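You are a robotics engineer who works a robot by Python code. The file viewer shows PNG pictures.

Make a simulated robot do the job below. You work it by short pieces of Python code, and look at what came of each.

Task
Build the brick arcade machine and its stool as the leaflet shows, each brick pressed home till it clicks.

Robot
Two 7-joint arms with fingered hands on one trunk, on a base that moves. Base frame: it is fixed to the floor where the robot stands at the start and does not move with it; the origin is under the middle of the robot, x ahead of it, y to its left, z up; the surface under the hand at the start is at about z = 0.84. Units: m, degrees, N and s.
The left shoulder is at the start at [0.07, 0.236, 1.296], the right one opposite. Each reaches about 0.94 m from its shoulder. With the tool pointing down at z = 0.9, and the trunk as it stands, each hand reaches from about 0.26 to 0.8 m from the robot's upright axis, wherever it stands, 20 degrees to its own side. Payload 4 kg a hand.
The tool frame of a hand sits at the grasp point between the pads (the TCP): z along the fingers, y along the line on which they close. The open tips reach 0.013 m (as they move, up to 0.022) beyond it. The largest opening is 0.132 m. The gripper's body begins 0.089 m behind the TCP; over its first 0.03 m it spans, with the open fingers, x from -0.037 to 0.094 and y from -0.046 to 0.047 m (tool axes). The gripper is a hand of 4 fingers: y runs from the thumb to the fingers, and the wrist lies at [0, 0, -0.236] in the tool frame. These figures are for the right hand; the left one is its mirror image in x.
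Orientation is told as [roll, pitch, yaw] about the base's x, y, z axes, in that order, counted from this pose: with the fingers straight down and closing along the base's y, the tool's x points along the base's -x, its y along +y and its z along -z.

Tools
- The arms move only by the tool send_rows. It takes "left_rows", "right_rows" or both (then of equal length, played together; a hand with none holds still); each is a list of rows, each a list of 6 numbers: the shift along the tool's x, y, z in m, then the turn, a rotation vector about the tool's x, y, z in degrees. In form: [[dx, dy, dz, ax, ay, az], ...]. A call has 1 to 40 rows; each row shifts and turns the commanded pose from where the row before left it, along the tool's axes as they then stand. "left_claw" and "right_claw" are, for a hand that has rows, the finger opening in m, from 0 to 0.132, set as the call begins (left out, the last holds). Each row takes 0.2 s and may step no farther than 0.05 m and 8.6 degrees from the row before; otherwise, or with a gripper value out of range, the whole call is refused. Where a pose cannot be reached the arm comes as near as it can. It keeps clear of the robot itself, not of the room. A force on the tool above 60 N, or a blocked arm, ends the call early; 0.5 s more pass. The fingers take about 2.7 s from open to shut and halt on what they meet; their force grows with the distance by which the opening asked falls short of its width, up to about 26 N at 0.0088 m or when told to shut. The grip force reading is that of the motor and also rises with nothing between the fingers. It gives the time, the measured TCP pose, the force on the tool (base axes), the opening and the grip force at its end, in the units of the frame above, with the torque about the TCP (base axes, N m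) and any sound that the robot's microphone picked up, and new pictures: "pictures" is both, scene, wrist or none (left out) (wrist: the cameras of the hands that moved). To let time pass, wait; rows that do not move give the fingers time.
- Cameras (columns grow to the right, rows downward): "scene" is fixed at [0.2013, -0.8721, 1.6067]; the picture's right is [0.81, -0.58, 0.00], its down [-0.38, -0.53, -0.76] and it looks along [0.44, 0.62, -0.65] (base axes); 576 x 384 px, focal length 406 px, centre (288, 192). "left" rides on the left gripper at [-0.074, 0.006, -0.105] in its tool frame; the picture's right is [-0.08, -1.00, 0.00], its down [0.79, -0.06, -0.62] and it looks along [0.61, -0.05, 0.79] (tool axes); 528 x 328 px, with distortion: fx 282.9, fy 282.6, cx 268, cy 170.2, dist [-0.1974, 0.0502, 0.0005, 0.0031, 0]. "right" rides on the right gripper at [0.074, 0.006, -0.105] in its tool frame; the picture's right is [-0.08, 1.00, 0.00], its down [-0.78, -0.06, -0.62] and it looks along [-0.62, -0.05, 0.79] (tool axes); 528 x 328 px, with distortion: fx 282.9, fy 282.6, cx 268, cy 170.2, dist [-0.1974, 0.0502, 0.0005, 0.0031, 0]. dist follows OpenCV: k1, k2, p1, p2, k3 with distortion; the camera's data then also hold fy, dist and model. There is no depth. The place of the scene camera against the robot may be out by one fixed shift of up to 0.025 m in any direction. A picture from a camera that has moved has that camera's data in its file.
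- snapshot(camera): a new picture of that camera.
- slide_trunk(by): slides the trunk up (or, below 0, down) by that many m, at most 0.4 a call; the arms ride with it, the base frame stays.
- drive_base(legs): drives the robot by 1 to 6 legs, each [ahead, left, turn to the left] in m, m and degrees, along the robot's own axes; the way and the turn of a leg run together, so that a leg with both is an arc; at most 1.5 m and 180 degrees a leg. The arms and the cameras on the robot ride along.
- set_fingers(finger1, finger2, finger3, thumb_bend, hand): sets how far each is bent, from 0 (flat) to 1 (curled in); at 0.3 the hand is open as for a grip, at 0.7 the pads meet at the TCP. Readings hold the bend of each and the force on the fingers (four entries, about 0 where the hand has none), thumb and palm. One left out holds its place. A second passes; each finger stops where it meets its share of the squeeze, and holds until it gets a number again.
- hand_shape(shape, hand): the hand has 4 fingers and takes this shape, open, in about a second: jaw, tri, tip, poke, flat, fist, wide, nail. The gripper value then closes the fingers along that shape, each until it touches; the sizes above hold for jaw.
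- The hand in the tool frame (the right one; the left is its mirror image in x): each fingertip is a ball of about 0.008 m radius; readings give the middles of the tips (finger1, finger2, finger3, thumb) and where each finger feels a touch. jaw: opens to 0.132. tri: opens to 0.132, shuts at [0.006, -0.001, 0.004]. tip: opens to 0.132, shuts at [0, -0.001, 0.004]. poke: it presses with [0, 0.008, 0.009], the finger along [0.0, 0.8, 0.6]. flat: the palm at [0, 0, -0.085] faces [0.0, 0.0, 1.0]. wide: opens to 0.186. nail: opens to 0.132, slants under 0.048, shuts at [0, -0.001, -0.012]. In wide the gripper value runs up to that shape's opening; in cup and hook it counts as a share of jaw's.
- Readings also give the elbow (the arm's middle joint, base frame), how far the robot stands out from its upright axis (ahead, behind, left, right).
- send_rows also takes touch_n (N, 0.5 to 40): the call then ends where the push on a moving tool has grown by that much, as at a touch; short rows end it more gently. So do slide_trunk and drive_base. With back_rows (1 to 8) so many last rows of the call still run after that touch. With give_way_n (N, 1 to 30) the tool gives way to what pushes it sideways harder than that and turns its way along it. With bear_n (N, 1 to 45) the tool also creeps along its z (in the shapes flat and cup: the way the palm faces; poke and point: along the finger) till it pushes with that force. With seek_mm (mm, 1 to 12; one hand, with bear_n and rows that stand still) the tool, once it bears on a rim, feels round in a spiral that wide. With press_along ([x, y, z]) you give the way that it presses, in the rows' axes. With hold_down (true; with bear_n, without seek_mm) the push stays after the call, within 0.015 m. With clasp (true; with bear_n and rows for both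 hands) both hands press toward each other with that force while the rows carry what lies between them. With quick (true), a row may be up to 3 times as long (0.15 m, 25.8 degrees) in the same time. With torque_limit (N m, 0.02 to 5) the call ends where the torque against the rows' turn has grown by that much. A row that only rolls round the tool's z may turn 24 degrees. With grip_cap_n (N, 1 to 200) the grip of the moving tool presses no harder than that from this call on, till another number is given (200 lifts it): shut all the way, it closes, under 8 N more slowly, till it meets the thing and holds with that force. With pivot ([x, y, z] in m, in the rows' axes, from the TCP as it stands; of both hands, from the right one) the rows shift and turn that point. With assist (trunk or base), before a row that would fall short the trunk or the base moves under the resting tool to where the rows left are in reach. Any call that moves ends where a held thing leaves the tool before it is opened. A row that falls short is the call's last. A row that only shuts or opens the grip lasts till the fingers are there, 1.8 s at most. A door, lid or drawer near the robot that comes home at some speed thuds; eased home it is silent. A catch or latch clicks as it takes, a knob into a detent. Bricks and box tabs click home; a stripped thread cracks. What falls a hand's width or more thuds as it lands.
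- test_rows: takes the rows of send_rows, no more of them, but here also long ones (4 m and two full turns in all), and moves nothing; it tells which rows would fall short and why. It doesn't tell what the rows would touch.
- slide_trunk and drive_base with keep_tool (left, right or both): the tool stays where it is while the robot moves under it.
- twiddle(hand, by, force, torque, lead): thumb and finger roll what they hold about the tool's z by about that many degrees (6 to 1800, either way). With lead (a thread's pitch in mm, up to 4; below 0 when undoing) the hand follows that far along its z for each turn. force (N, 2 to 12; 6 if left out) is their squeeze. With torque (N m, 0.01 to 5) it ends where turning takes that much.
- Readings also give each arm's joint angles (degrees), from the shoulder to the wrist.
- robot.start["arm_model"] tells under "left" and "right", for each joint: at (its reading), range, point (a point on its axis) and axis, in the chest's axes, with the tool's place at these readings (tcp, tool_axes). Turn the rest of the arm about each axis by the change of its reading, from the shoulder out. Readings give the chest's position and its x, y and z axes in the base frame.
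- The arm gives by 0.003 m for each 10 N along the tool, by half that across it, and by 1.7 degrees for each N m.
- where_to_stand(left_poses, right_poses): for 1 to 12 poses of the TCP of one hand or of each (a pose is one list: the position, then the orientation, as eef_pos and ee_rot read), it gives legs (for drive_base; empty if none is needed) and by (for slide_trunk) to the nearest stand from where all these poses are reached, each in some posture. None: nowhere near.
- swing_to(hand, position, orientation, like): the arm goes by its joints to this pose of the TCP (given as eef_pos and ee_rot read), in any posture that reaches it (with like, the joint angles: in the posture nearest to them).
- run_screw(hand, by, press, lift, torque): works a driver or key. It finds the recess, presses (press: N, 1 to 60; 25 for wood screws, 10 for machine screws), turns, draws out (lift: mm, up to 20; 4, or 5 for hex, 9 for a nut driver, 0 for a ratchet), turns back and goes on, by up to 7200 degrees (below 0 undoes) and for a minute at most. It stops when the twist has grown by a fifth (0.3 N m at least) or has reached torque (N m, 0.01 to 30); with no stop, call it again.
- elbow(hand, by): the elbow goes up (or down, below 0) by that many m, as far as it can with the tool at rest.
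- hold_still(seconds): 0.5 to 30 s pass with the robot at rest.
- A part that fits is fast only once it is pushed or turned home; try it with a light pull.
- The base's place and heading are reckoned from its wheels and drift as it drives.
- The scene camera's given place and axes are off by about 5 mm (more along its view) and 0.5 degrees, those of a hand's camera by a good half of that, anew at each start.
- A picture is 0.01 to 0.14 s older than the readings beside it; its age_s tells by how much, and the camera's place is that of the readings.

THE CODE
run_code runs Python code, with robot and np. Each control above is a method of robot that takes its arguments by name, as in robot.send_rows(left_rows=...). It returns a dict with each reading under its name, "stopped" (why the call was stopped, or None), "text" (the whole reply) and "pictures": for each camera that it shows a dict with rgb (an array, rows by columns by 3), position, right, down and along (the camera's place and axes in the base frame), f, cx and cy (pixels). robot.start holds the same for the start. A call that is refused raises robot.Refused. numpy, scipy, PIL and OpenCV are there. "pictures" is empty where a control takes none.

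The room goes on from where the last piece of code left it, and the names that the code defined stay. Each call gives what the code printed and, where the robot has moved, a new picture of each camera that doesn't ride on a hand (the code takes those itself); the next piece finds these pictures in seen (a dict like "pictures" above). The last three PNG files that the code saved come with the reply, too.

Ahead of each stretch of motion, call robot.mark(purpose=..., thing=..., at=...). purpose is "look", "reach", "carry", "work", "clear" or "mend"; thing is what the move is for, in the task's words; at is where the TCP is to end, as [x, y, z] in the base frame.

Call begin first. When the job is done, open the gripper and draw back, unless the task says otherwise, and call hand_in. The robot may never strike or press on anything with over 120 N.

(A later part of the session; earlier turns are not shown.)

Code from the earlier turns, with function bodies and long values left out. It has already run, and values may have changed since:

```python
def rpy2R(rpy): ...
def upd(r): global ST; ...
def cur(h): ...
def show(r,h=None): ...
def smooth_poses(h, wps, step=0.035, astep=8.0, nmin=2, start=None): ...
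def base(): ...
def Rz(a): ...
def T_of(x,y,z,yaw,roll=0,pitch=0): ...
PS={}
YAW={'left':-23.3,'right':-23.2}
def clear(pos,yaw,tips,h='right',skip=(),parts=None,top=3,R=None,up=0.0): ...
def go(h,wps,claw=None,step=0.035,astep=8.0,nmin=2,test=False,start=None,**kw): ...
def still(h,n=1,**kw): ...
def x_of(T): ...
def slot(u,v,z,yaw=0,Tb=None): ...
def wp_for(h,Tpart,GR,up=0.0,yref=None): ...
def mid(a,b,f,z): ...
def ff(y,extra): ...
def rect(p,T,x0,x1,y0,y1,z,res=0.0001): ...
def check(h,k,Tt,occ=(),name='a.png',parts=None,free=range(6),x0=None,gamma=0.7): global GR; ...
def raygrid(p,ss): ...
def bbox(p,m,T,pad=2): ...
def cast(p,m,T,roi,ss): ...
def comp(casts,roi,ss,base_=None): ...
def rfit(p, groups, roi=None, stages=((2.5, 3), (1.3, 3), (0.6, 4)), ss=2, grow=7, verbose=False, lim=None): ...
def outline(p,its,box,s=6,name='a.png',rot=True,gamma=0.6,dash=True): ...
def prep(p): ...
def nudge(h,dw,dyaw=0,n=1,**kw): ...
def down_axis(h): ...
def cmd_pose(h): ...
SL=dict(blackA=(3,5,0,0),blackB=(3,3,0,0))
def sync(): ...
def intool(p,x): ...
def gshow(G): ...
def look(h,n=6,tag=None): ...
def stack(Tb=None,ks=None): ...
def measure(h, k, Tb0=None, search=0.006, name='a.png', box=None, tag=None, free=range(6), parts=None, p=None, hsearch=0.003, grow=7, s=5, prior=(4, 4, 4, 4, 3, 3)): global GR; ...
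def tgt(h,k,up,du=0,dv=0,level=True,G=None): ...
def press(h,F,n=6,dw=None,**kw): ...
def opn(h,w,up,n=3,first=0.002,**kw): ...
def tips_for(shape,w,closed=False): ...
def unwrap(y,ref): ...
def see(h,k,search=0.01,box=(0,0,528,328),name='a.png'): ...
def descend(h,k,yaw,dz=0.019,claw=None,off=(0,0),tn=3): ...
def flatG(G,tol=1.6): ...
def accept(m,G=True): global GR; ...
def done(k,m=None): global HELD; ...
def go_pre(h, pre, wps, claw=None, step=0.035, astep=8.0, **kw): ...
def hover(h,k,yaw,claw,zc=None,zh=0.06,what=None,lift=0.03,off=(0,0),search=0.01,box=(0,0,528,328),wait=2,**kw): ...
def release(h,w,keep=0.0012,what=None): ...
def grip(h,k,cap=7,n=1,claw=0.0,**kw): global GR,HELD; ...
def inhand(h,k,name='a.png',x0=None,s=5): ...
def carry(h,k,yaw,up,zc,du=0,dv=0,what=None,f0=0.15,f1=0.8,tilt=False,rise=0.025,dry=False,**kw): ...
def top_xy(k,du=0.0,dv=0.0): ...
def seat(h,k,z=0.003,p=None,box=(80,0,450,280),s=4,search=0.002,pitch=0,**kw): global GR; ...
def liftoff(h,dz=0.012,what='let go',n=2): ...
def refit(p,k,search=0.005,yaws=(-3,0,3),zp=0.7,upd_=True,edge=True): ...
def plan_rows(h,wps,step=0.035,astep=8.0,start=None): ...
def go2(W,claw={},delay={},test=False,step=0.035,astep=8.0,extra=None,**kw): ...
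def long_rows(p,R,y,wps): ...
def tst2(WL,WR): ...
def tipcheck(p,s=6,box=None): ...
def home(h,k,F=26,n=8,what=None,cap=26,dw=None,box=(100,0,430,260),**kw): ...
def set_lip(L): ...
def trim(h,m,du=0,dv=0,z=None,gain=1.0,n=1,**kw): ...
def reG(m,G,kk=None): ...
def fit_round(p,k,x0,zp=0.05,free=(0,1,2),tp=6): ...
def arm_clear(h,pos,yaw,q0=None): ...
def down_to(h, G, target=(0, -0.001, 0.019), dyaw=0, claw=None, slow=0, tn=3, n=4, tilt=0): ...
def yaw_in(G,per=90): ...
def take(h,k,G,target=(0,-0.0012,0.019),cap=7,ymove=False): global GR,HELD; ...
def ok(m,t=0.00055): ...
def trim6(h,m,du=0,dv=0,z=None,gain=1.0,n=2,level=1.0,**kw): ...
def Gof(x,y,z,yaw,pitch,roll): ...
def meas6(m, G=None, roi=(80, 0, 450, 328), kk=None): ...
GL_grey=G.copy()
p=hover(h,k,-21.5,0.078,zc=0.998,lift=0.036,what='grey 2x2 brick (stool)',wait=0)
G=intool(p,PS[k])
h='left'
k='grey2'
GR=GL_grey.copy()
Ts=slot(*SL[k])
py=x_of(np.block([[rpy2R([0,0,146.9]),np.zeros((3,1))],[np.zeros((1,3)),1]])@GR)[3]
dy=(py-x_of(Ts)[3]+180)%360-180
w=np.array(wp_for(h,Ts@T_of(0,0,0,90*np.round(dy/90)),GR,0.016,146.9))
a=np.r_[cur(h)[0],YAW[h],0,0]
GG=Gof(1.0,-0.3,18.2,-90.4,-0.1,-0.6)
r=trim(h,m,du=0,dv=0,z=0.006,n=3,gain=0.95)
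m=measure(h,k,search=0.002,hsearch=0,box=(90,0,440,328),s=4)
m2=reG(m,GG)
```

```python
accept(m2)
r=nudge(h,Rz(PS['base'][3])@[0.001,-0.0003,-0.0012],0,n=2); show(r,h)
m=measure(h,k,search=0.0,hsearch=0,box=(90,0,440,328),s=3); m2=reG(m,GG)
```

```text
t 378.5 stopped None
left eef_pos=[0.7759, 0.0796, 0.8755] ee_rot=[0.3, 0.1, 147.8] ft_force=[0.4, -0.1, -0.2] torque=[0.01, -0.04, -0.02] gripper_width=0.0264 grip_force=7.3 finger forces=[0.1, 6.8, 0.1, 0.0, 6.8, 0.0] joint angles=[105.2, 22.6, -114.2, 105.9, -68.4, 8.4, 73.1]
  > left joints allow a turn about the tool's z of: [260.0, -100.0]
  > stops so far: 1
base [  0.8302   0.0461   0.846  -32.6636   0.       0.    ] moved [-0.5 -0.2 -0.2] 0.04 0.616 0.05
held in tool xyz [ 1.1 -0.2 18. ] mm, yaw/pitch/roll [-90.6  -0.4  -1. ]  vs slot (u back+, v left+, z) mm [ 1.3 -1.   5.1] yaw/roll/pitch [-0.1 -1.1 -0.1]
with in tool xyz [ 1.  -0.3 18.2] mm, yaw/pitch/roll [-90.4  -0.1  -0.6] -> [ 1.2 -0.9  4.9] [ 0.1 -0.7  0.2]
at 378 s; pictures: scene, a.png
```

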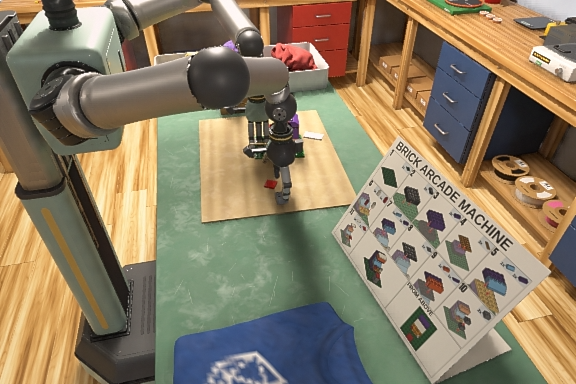

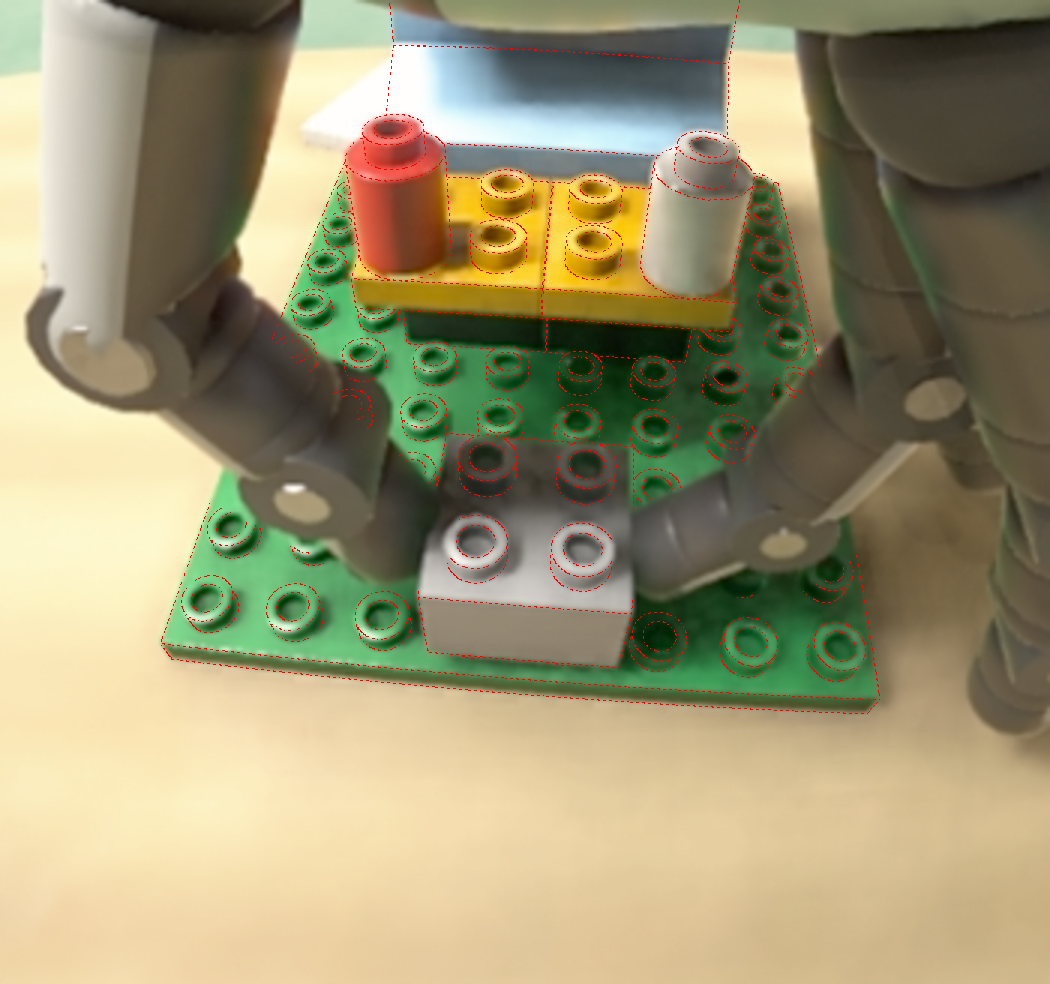

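```python
accept(m2); print(cmd_pose(h)[0],cur(h)[0])
r=nudge(h,Rz(PS['base'][3])@[-0.0008,0.0006,0.0],0,n=2); show(r,h)
m=measure(h,k,search=0.0,hsearch=0,box=(90,0,440,328),s=3,name=None); m2=reG(m,GG); print(cmd_pose(h)[0],cur(h)[0])
```

```text
[0.7759 0.0786 0.8753] [0.7759 0.0796 0.8755]
t 379.1 stopped None
left eef_pos=[0.774, 0.0806, 0.8747] ee_rot=[0.4, 0.1, 147.8] ft_force=[-0.4, -0.2, -0.1] torque=[-0.01, 0.01, 0.0] gripper_width=0.0264 grip_force=6.9 finger forces=[0.0, 6.8, 0.0, 0.1, 6.7, 0.0] joint angles=[105.0, 22.9, -114.2, 106.2, -68.3, 8.1, 73.2]
  > left joints allow a turn about the tool's z of: [250.0, -100.0]
  > stops so far: 1
base [  0.8289   0.0456   0.846  -32.7505   0.       0.    ] moved [-1.3 -0.6 -0. ] -0.09 0.62 0.08
held in tool xyz [ 0.8 -0.3 17.7] mm, yaw/pitch/roll [-90.4  -0.4  -1. ]  vs slot (u back+, v left+, z) mm [-0.3 -0.1  4.7] yaw/roll/pitch [ 0.2 -1.1 -0. ]
with in tool xyz [ 1.  -0.3 18.2] mm, yaw/pitch/roll [-90.4  -0.1  -0.6] -> [-0.1 -0.1  4.1] [ 0.1 -0.7  0.3]
[0.7755 0.0795 0.8753] [0.774  0.0806 0.8747]
at 379 s; pictures: scene
```

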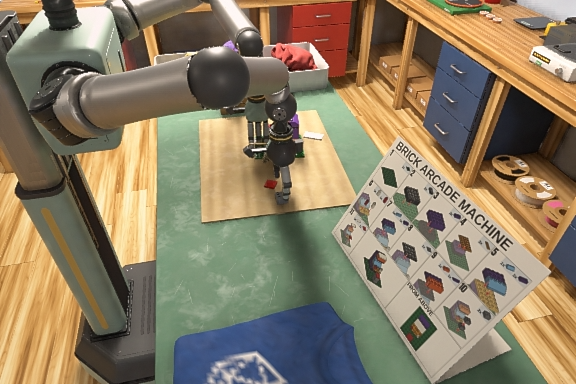

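```python
accept(m2)
r,m=home(h,k,21,8,'grey 2x2 brick (stool)',box=(90,0,440,328))
```

```text
t 381.2 stopped None
left eef_pos=[0.7763, 0.0811, 0.8692] ee_rot=[-0.3, 0.4, 147.8] ft_force=[-0.8, 3.0, 20.1] torque=[0.25, -0.1, 0.0] gripper_width=0.028 grip_force=26.2 finger forces=[0.0, 28.2, 0.0, 0.1, 37.4, 0.0] joint angles=[104.4, 22.2, -114.5, 105.5, -68.4, 7.3, 73.1]
  > left joints allow a turn about the tool's z of: [250.0, -100.0]
  > stops so far: 1
mean [-0.74, 2.59, 16.86] [[-0.0229, 0.0771, 0.0034], [-0.0002, 0.0204, 0.004], [0.0226, 0.0833, 0.0017], [-0.0001, -0.0207, 0.001]]
[None, [0.0003, 0.0177, 0.0039], None, [-0.0005, -0.017, 0.0057]]
base [  0.8309   0.0462   0.8455 -32.8127   0.       0.    ] moved [ 2.   0.6 -0.5] -0.06 0.608 0.28
held in tool xyz [-0.3  0.3 14.7] mm, yaw/pitch/roll [179.1   0.8   0. ]  vs slot (u back+, v left+, z) mm [-1.1 -0.4  2.6] yaw/roll/pitch [-0.3  0.3  0.4]
at 381 s; pictures: scene, a.png
```

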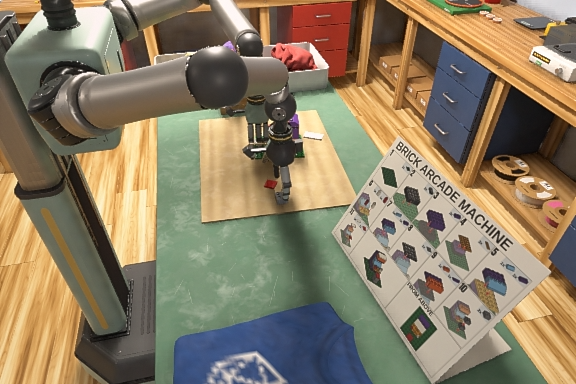

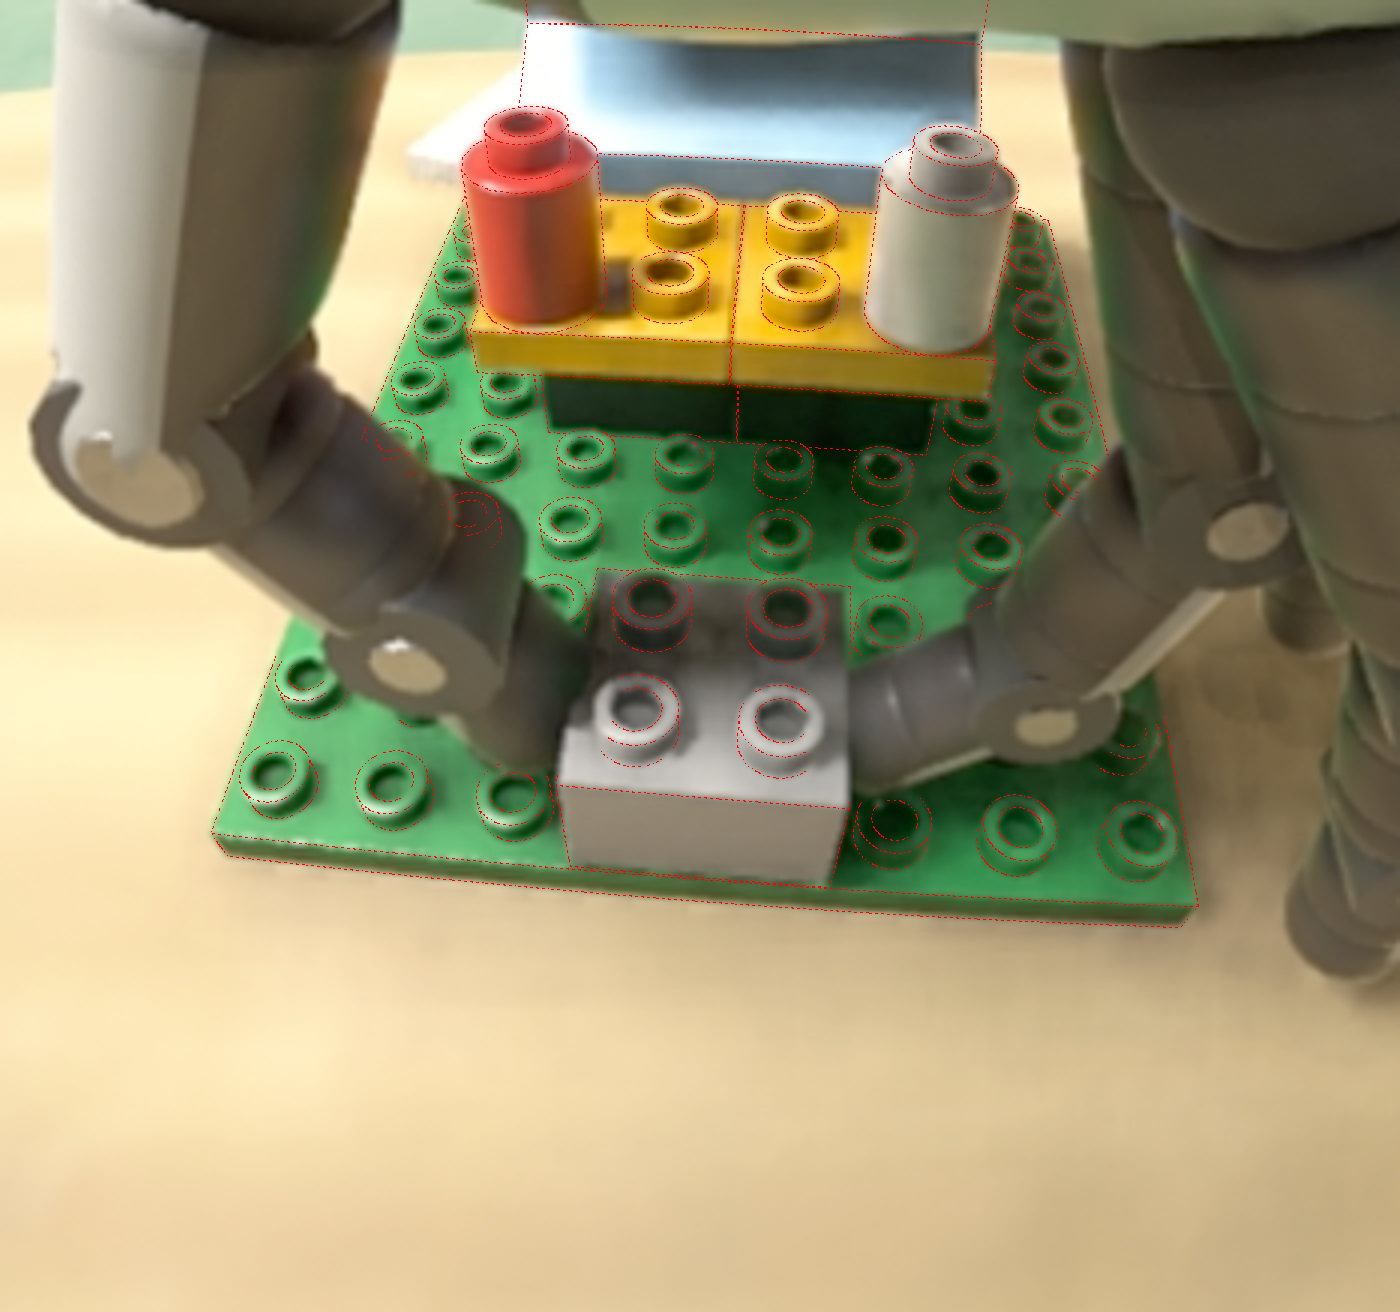

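```python
accept(m,False)
p0=cur(h)[0]; pc=cmd_pose(h)[0]; print(p0,pc)
robot.mark(purpose='mend',thing='grey 2x2 brick (stool)',at=[float(p0[0]),float(p0[1]),float(p0[2]+0.006)])
d=np.array(down_axis(h))
r=upd(robot.send_rows(left_rows=[[float(v) for v in -d*max(0,p0[2]-pc[2]+0.001)]+[0,0,0]])); show(r,h)
r=still(h,1,claw=0.037); show(r,h); print(r[h+'_fingertips'])
m=seat(h,k,0.002,box=(90,0,440,328),prior=(4,4,4,4,5,5))
```

```text
[0.7763 0.0811 0.8692] [0.7757 0.0797 0.8607]
t 381.9 stopped None
left eef_pos=[0.7757, 0.0804, 0.8707] ee_rot=[0.1, 0.2, 147.9] ft_force=[0.1, -0.6, -1.6] torque=[0.0, -0.02, 0.01] gripper_width=0.0277 grip_force=26.0 finger forces=[0.0, 26.5, 0.0, 0.1, 26.5, 0.0] joint angles=[104.5, 22.7, -114.2, 106.2, -68.5, 7.4, 73.2]
  > left joints allow a turn about the tool's z of: [250.0, -100.0]
  > stops so far: 1
t 383.5 stopped None
left eef_pos=[0.7754, 0.0807, 0.8712] ee_rot=[0.1, 0.2, 147.9] ft_force=[0.3, 0.3, -0.4] torque=[0.02, -0.02, 0.01] gripper_width=0.0357 grip_force=0.0 finger forces=[0.0, 0.1, 0.0, 0.0, 0.0, 0.1] joint angles=[104.5, 22.8, -114.2, 106.2, -68.4, 7.4, 73.2]
  > left joints allow a turn about the tool's z of: [250.0, -100.0]
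  > stops so far: 1
[[-0.0234, 0.0959, -0.0062], [0.0005, 0.0262, 0.005], [0.0229, 0.0961, -0.006], [0.0005, -0.0285, 0.004]]
base [  0.8302   0.046    0.8461 -32.6254   0.       0.    ] moved [-0.7 -0.2  0.6] 0.19 0.604 0.16
held in tool xyz [ 0.6 -0.1 16.7] mm, yaw/pitch/roll [179.2  -0.2   1.1]  vs slot (u back+, v left+, z) mm [-0.3 -0.2  2. ] yaw/roll/pitch [-0.3  1.  -0.4]
at 383 s; pictures: scene, a.png
```

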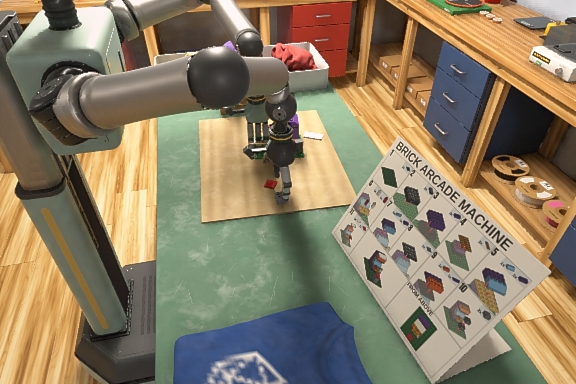

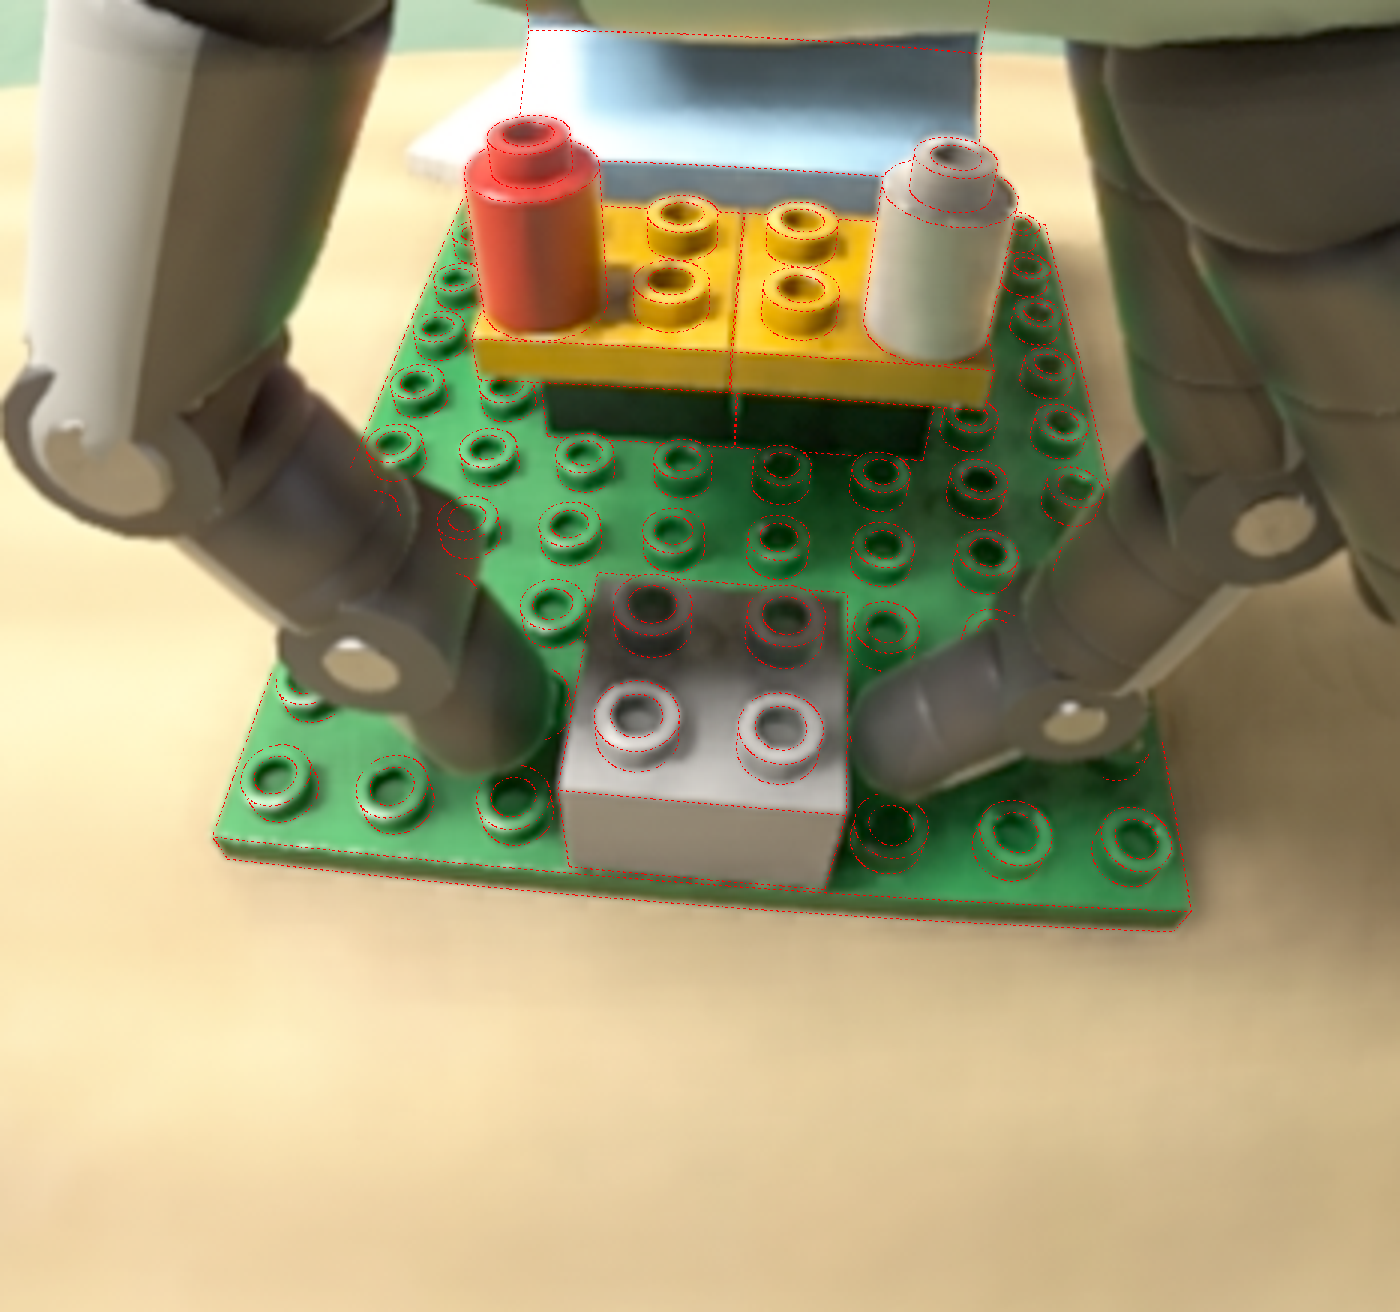

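```python
accept(m,False)
r=upd(robot.send_rows(left_rows=[[0.0003,0.0008,-0.005,0,0,0]])); show(r,h)
r=still(h,1,claw=0.0,grip_cap_n=22); show(r,h); print(r[h+'_fingertips'],r.get(h+'_touch'))
m=seat(h,k,0.002,box=(90,0,440,328),prior=(4,4,4,4,5,5))
```

```text
t 384.2 stopped None
left eef_pos=[0.7752, 0.0795, 0.8751] ee_rot=[0.2, 0.2, 147.9] ft_force=[-0.2, 0.8, 0.3] torque=[0.01, 0.01, -0.01] gripper_width=0.0357 grip_force=0.1 finger forces=[0.0, 0.1, 0.0, 0.1, 0.0, 0.1] joint angles=[105.0, 22.7, -113.8, 106.2, -68.8, 8.0, 73.3]
  > left joints allow a turn about the tool's z of: [260.0, -100.0]
  > stops so far: 1
t 385.5 stopped None
left eef_pos=[0.7753, 0.0799, 0.8747] ee_rot=[0.2, 0.2, 147.9] ft_force=[0.3, 0.6, -1.0] torque=[0.02, 0.04, -0.03] gripper_width=0.0281 grip_force=22.0 finger forces=[0.1, 19.2, 0.1, 0.1, 19.2, 0.0] joint angles=[104.9, 22.7, -113.8, 106.2, -68.8, 7.9, 73.3]
  > left joints allow a turn about the tool's z of: [260.0, -100.0]
  > stops so far: 1
[[-0.0229, 0.0909, -0.0032], [-0.0002, 0.0204, 0.0038], [0.0227, 0.0907, -0.0026], [0.0, -0.0225, 0.0037]] [None, [0.0005, 0.0161, 0.0047], None, [-0.0006, -0.0161, 0.0023]]
base [  0.8298   0.0464   0.8454 -32.5657   0.       0.    ] moved [-0.4  0.5 -0.7] 0.06 0.625 0.16
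held in tool xyz [-0.2 -0.7 20.6] mm, yaw/pitch/roll [179.   -0.5   0.3]  vs slot (u back+, v left+, z) mm [-0.1 -0.5  2.3] yaw/roll/pitch [-0.6  0.1 -0.7]
at 385 s; pictures: scene, a.png
```

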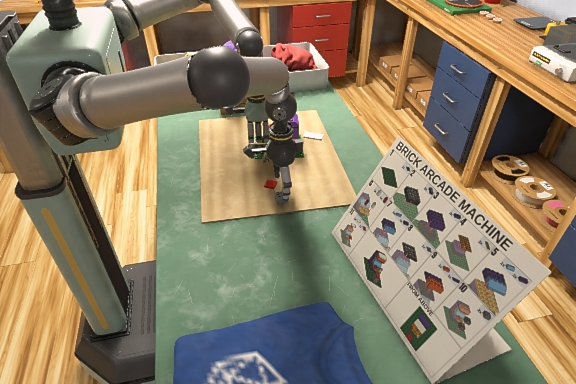

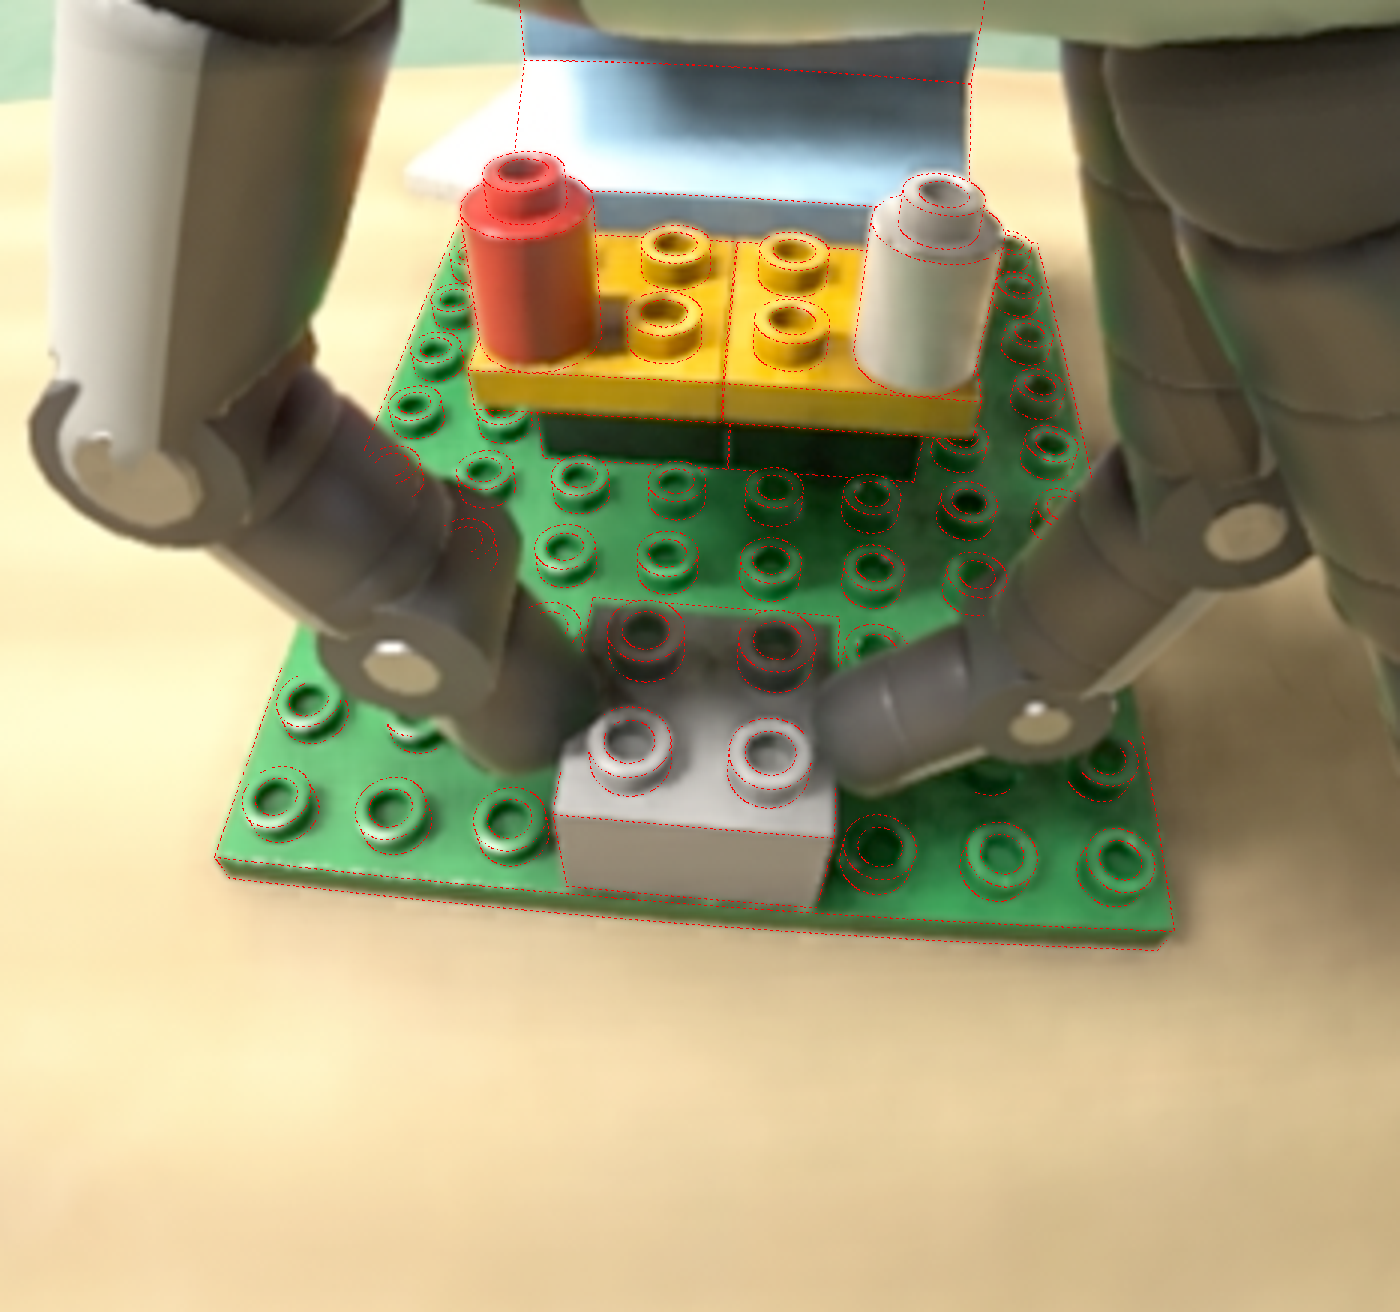

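```python
accept(m,False)
r,m=home(h,k,24,7,'grey 2x2 brick (stool)',box=(90,0,440,328))
```

```text
t 387.0 stopped None
left eef_pos=[0.7748, 0.079, 0.8717] ee_rot=[0.2, 0.6, 147.9] ft_force=[-0.9, 3.8, 23.5] torque=[0.0, -0.01, -0.01] gripper_width=0.0295 grip_force=25.7 finger forces=[0.0, 28.6, 0.0, 0.1, 31.3, 0.0] joint angles=[104.2, 22.6, -113.9, 105.6, -68.5, 7.2, 72.9]
  > left joints allow a turn about the tool's z of: [250.0, -100.0]
  > heard: click
  > stops so far: 1
mean [-0.9, 3.24, 17.71] [[-0.0232, 0.0823, 0.0016], [0.0006, 0.0195, 0.0037], [0.0227, 0.0778, 0.0032], [-0.0002, -0.022, 0.0018]]
[None, [-0.0001, 0.0159, 0.0026], None, [0.0001, -0.0162, 0.0019]]
base [  0.8293   0.0456   0.846  -32.6201   0.       0.    ] moved [-0.5 -0.9  0.7] -0.05 0.602 0.14
held in tool xyz [-0.3 -0.8 18.4] mm, yaw/pitch/roll [178.9  -0.6  -1.1]  vs slot (u back+, v left+, z) mm [-0.1 -0.5  0.8] yaw/roll/pitch [-0.5 -1.3 -1.2]
at 387 s; pictures: scene, a.png
```

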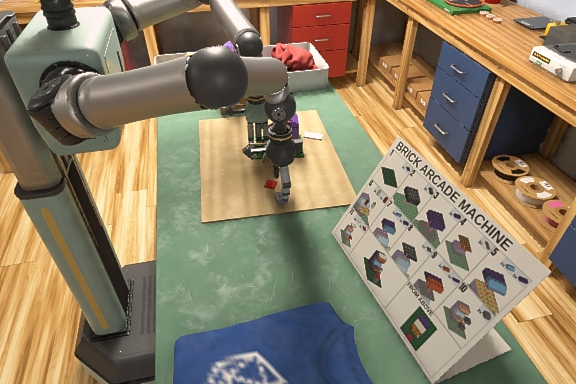

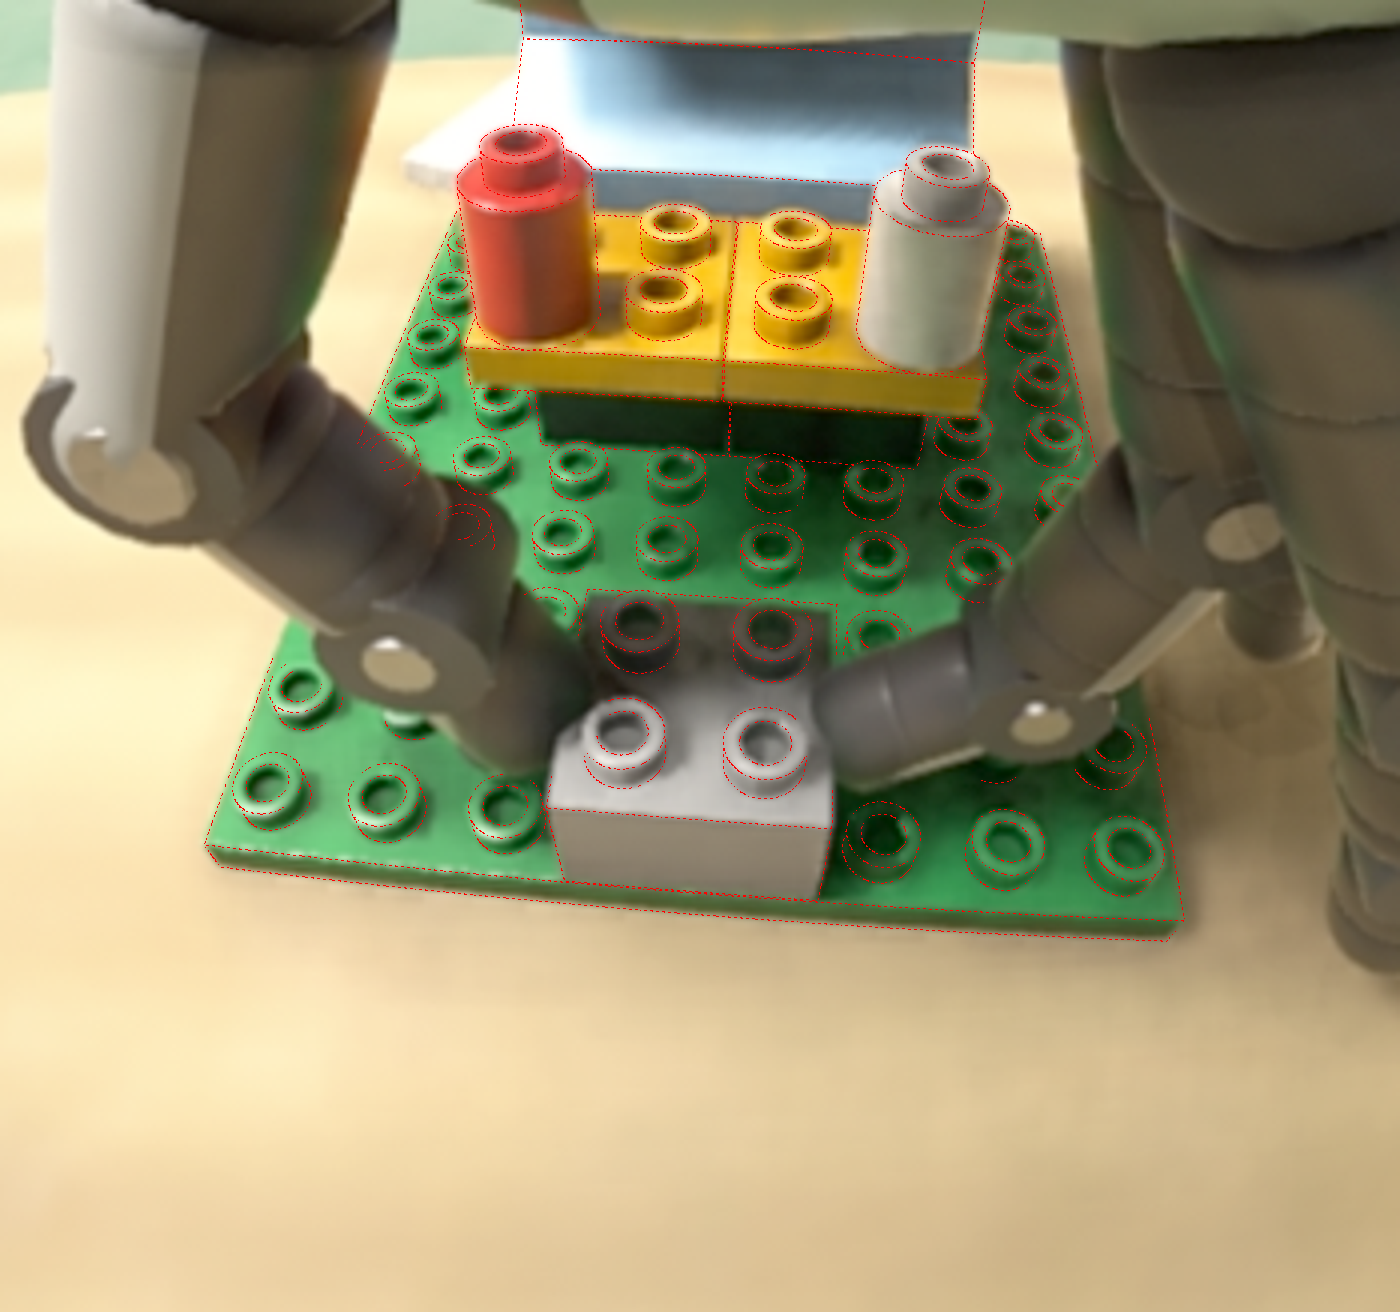

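```python
done(k,m)
release(h,0.046,what='grey 2x2 brick (stool)')
a=np.r_[cur(h)[0],YAW[h],0,0]; w=np.array([0.64,0.30,1.0,135,0,0]); print(arm_clear(h,w[:3],135))
robot.mark(purpose='clear',thing='grey 2x2 brick (stool)',at=[0.64,0.30,1.0])
r=go(h,[mid(a,w,0,a[2]+0.03),mid(a,w,0.35,0.955),w]); show(r,h)
h='right'; k='grey1'
p=see(h,k,0.003,(120,40,420,240)); G=intool(p,PS[k])
robot.mark(purpose='reach',thing='grey 2x2 brick (stool)',at=[float(PS[k][0]),float(PS[k][1]),0.865])
r=down_to(h,G,(0,-0.0012,0.0197),yaw_in(G),0.05,0)
p=see(h,k,0.003,(120,40,420,240)); G=intool(p,PS[k]); print(r[h+'_fingertips'])
```

```text
t 389.8 stopped None
left eef_pos=[0.775, 0.0805, 0.8738] ee_rot=[0.1, 0.2, 147.7] ft_force=[0.5, -0.1, 0.4] torque=[0.01, 0.01, -0.01] gripper_width=0.0451 grip_force=0.0 finger forces=[0.1, 0.0, 0.0, 0.1, 0.1, 0.0] joint angles=[104.4, 22.8, -113.7, 105.9, -68.9, 7.5, 73.1]
  > left joints allow a turn about the tool's z of: [250.0, -100.0]
  > stops so far: 1
[[-0.0225, 0.1016, -0.0118], [0.0001, 0.0304, 0.0051], [0.0221, 0.0992, -0.0098], [0.0002, -0.0332, 0.0038]]
(array([ 125.,   58., -106.,  144.,  -84.,   28.,   63.]), np.float64(50.0), {'fore': 229, 'wrist': 149, 'hand': 141, 'cam': 204})
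t 392.7 stopped None
left eef_pos=[0.68, 0.2331, 0.9836] ee_rot=[-0.2, -0.2, 138.7] ft_force=[-0.7, 0.8, -0.3] torque=[0.02, -0.02, 0.01] gripper_width=0.045 grip_force=0.1 finger forces=[0.0, 0.0, 0.1, 0.0, 0.1, 0.1] joint angles=[115.0, 48.6, -97.3, 144.2, -83.5, 18.9, 77.6]
  > left hand out of reach, approached as far as the arm can: row 8 (row 8: joint 4, 5 at its end (1 is at the shoulder); short by 0.026 m and 1.0 degrees)
  > left joints allow a turn about the tool's z of: [250.0, -90.0]
  > stops so far: 1
grey1 edge [  0.6795  -0.1757   0.8448 -21.3971] render [  0.6793  -0.1756   0.8451 -21.6022] moved [-1.5 -1.2  0.3] 0.481 0.03
    in tool xyz [ 0.5  0.2 58.9] mm, yaw/pitch/roll [-0.  -0.3  0.1]
t 394.8 stopped None
right eef_pos=[0.6808, -0.1727, 0.8659] ee_rot=[-0.1, 0.3, -21.6] ft_force=[-0.5, 0.8, 0.1] torque=[0.03, 0.01, -0.02] gripper_width=0.0486 grip_force=0.1 finger forces=[0.1, 0.0, 0.0, 0.0, 0.1, 0.1] joint angles=[110.1, 31.9, -124.5, 107.5, -62.8, 9.4, 71.0]
  > right joints allow a turn about the tool's z of: [100.0, -250.0]
  > stops so far: 1
grey1 edge [  0.6809  -0.1755   0.8451 -21.2653] render [  0.6809  -0.1754   0.8452 -21.456 ] moved [1.5 0.2 0.1] 0.58 0.05
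    in tool xyz [-1.2 -2.4 20.7] mm, yaw/pitch/roll [ 0.1 -0.3  0.1]
[[0.0229, 0.1025, -0.0123], [0.0004, 0.0327, 0.0052], [-0.0233, 0.1015, -0.0108], [-0.0005, -0.0351, 0.0039]]
at 395 s; pictures: scene, a.png
```

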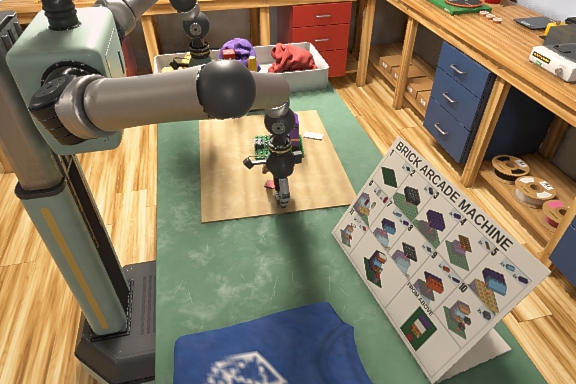

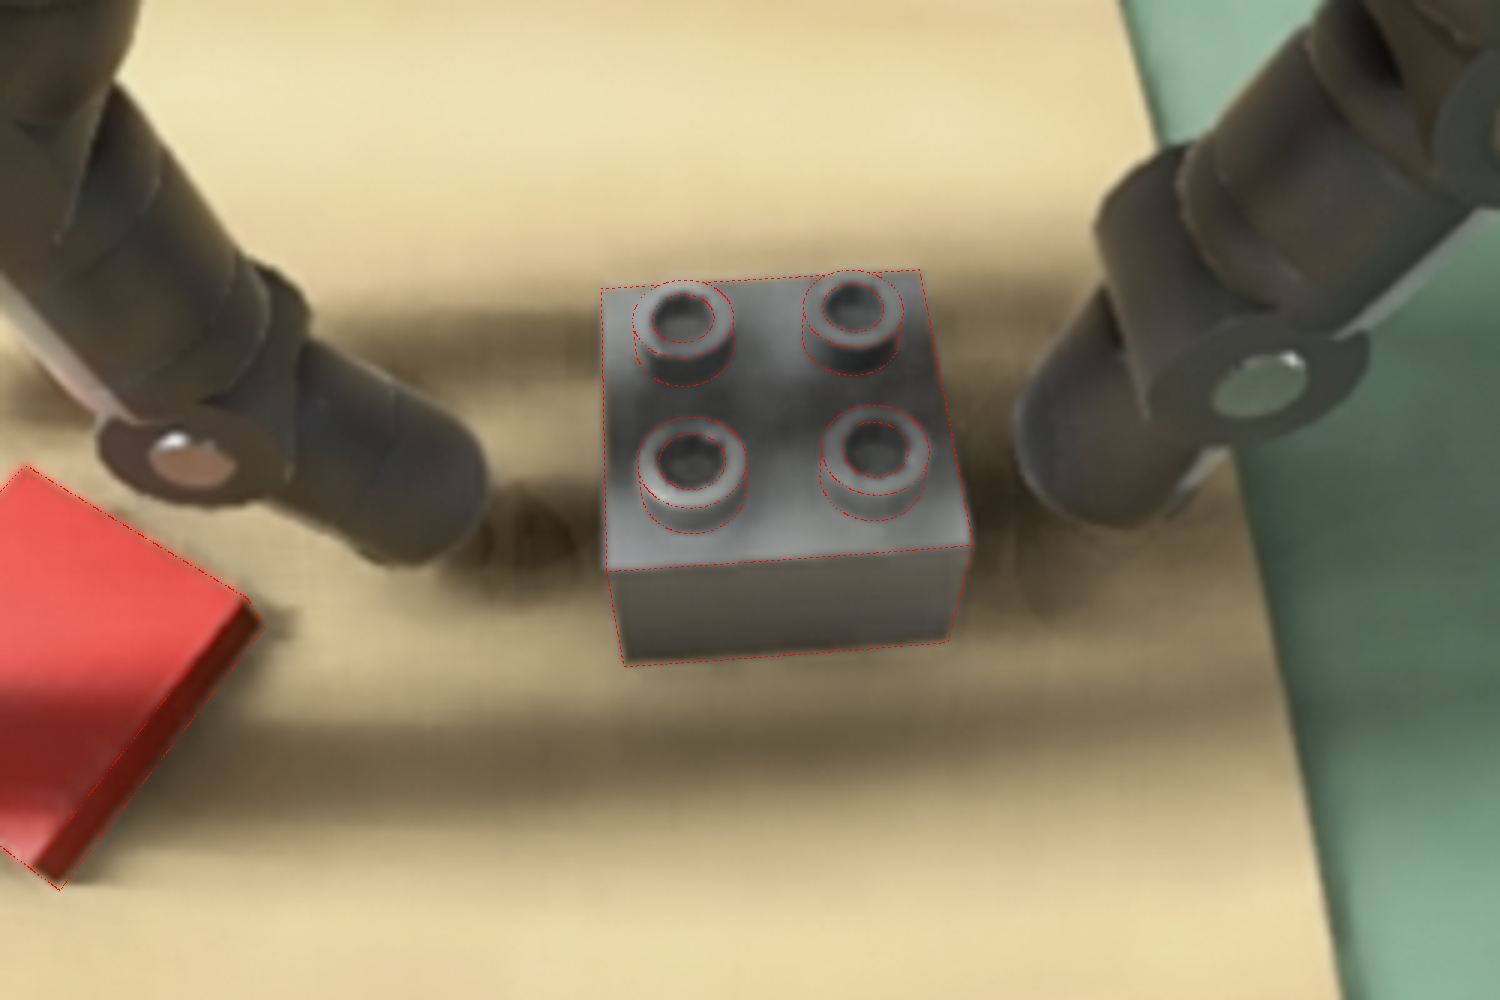

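```python
def B2W(u,v): return PS['base'][:2]+(Rz(PS['base'][3])@[u,v,0])[:2]
def path_clear(h,wps,w,skip=(),shape_tips=None):
    p0,R0,poses,Q=smooth_poses(h,wps,0.01,4.0,2,None); out=[]
    for q in Q: 
        c_=clear(np.array(q[:3]),q[3],tips_for('tip',w,True) if shape_tips is None else shape_tips,h,skip=skip,top=1)
        if c_: out.append((*c_[0],np.round(q[:4],3)))
    return sorted(out,key=lambda a:a[0])[:3]
PS['base']=np.array([0.8267,0.0455,0.845,-32.8,0,0]); sync()
GR=G.copy(); GR[:3,3]=[0,-0.0012,0.0195]; GR=flatG(GR)
w=np.array(wp_for(h,slot(*SL[k]),GR,0.016,-32.8)); w[4:]=0; a=np.r_[cur(h)[0],YAW[h],0,0]; print(w)
wps=[mid(a,w,0,a[2]+0.028),np.r_[B2W(-0.05,-0.19),0.922,-27,0,0],np.r_[B2W(-0.072,-0.08),0.925,-32,0,0],np.r_[w[:2],w[2]+0.012,w[3:]],w]
print(path_clear(h,wps,0.032,skip=(k,)))
```

```text
[  0.7736   0.0812   0.9061 -32.9435   0.       0.    ]
[(np.float64(7.9), 'redt', 0, 2, array([  0.681,  -0.173,   0.871, -21.6  ])), (np.float64(9.8), 'rr', 2, 2, array([  0.74 ,   0.042,   0.924, -32.432])), (np.float64(10.6), 'wr', 2, 2, array([  0.713,   0.   ,   0.925, -31.502]))]
at 395 s; pictures: none, as the robot has not moved
```

```python
r=take(h,k,G,(0,-0.0012,0.0195))
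a=np.r_[cur(h)[0],YAW[h],0,0]
wps=[mid(a,w,0,a[2]+0.028),np.r_[B2W(-0.06,-0.19),0.925,-27,0,0],np.r_[B2W(-0.082,-0.08),0.93,-32,0,0],np.r_[w[:2],w[2]+0.012,w[3:]],w]
robot.mark(purpose='carry',thing='grey 2x2 brick (stool)',at=[float(w[0]),float(w[1]),float(w[2]-0.016)])
r=go(h,wps,step=0.03); show(r,h); print(r[h+'_fingertips'])
m=measure(h,k,search=0.004,hsearch=0.002,box=(90,0,440,328),s=4)
```

```text
t 397.2 stopped None
right eef_pos=[0.681, -0.173, 0.8638] ee_rot=[-0.1, 0.2, -21.7] ft_force=[-0.2, 0.4, -0.3] torque=[-0.01, -0.02, -0.01] gripper_width=0.0258 grip_force=6.8 finger forces=[0.1, 7.0, 0.1, 0.0, 7.2, 0.1] joint angles=[109.8, 31.7, -124.5, 106.9, -62.7, 9.4, 70.7]
  > right joints allow a turn about the tool's z of: [100.0, -250.0]
  > stops so far: 1
[[0.0222, 0.0935, -0.0039], [0.0007, 0.0219, 0.0045], [-0.0228, 0.0899, -0.002], [0.0006, -0.0211, 0.0034]] [None, [0.0005, 0.0171, 0.006], None, [-0.0003, -0.0151, 0.0043]]
t 400.9 stopped None
right eef_pos=[0.7748, 0.0783, 0.9064] ee_rot=[0.4, 0.0, -32.7] ft_force=[0.7, 0.3, -1.1] torque=[0.03, -0.02, -0.01] gripper_width=0.0258 grip_force=6.6 finger forces=[0.0, 7.2, 0.1, 0.0, 7.2, 0.0] joint angles=[107.8, -5.0, -111.7, 85.6, -67.6, 19.1, 100.6]
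  > right joints allow a turn about the tool's z of: [80.0, -170.0]
  > stops so far: 1
[[0.0236, 0.0786, 0.0027], [0.0007, 0.0219, 0.0045], [-0.0231, 0.0775, 0.0033], [0.0006, -0.0211, 0.0034]]
base [  0.8286   0.0462   0.8456 -32.7829   0.       0.    ] moved [1.9 0.7 0.6] 0.02 0.586 0.04
held in tool xyz [ 1.2  0.3 18.2] mm, yaw/pitch/roll [-0.6  0.2 -1.8]  vs slot (u back+, v left+, z) mm [ 0.2 -1.7 17. ] yaw/roll/pitch [-0.5 -1.4  0.2]
at 401 s; pictures: scene, a.png
```

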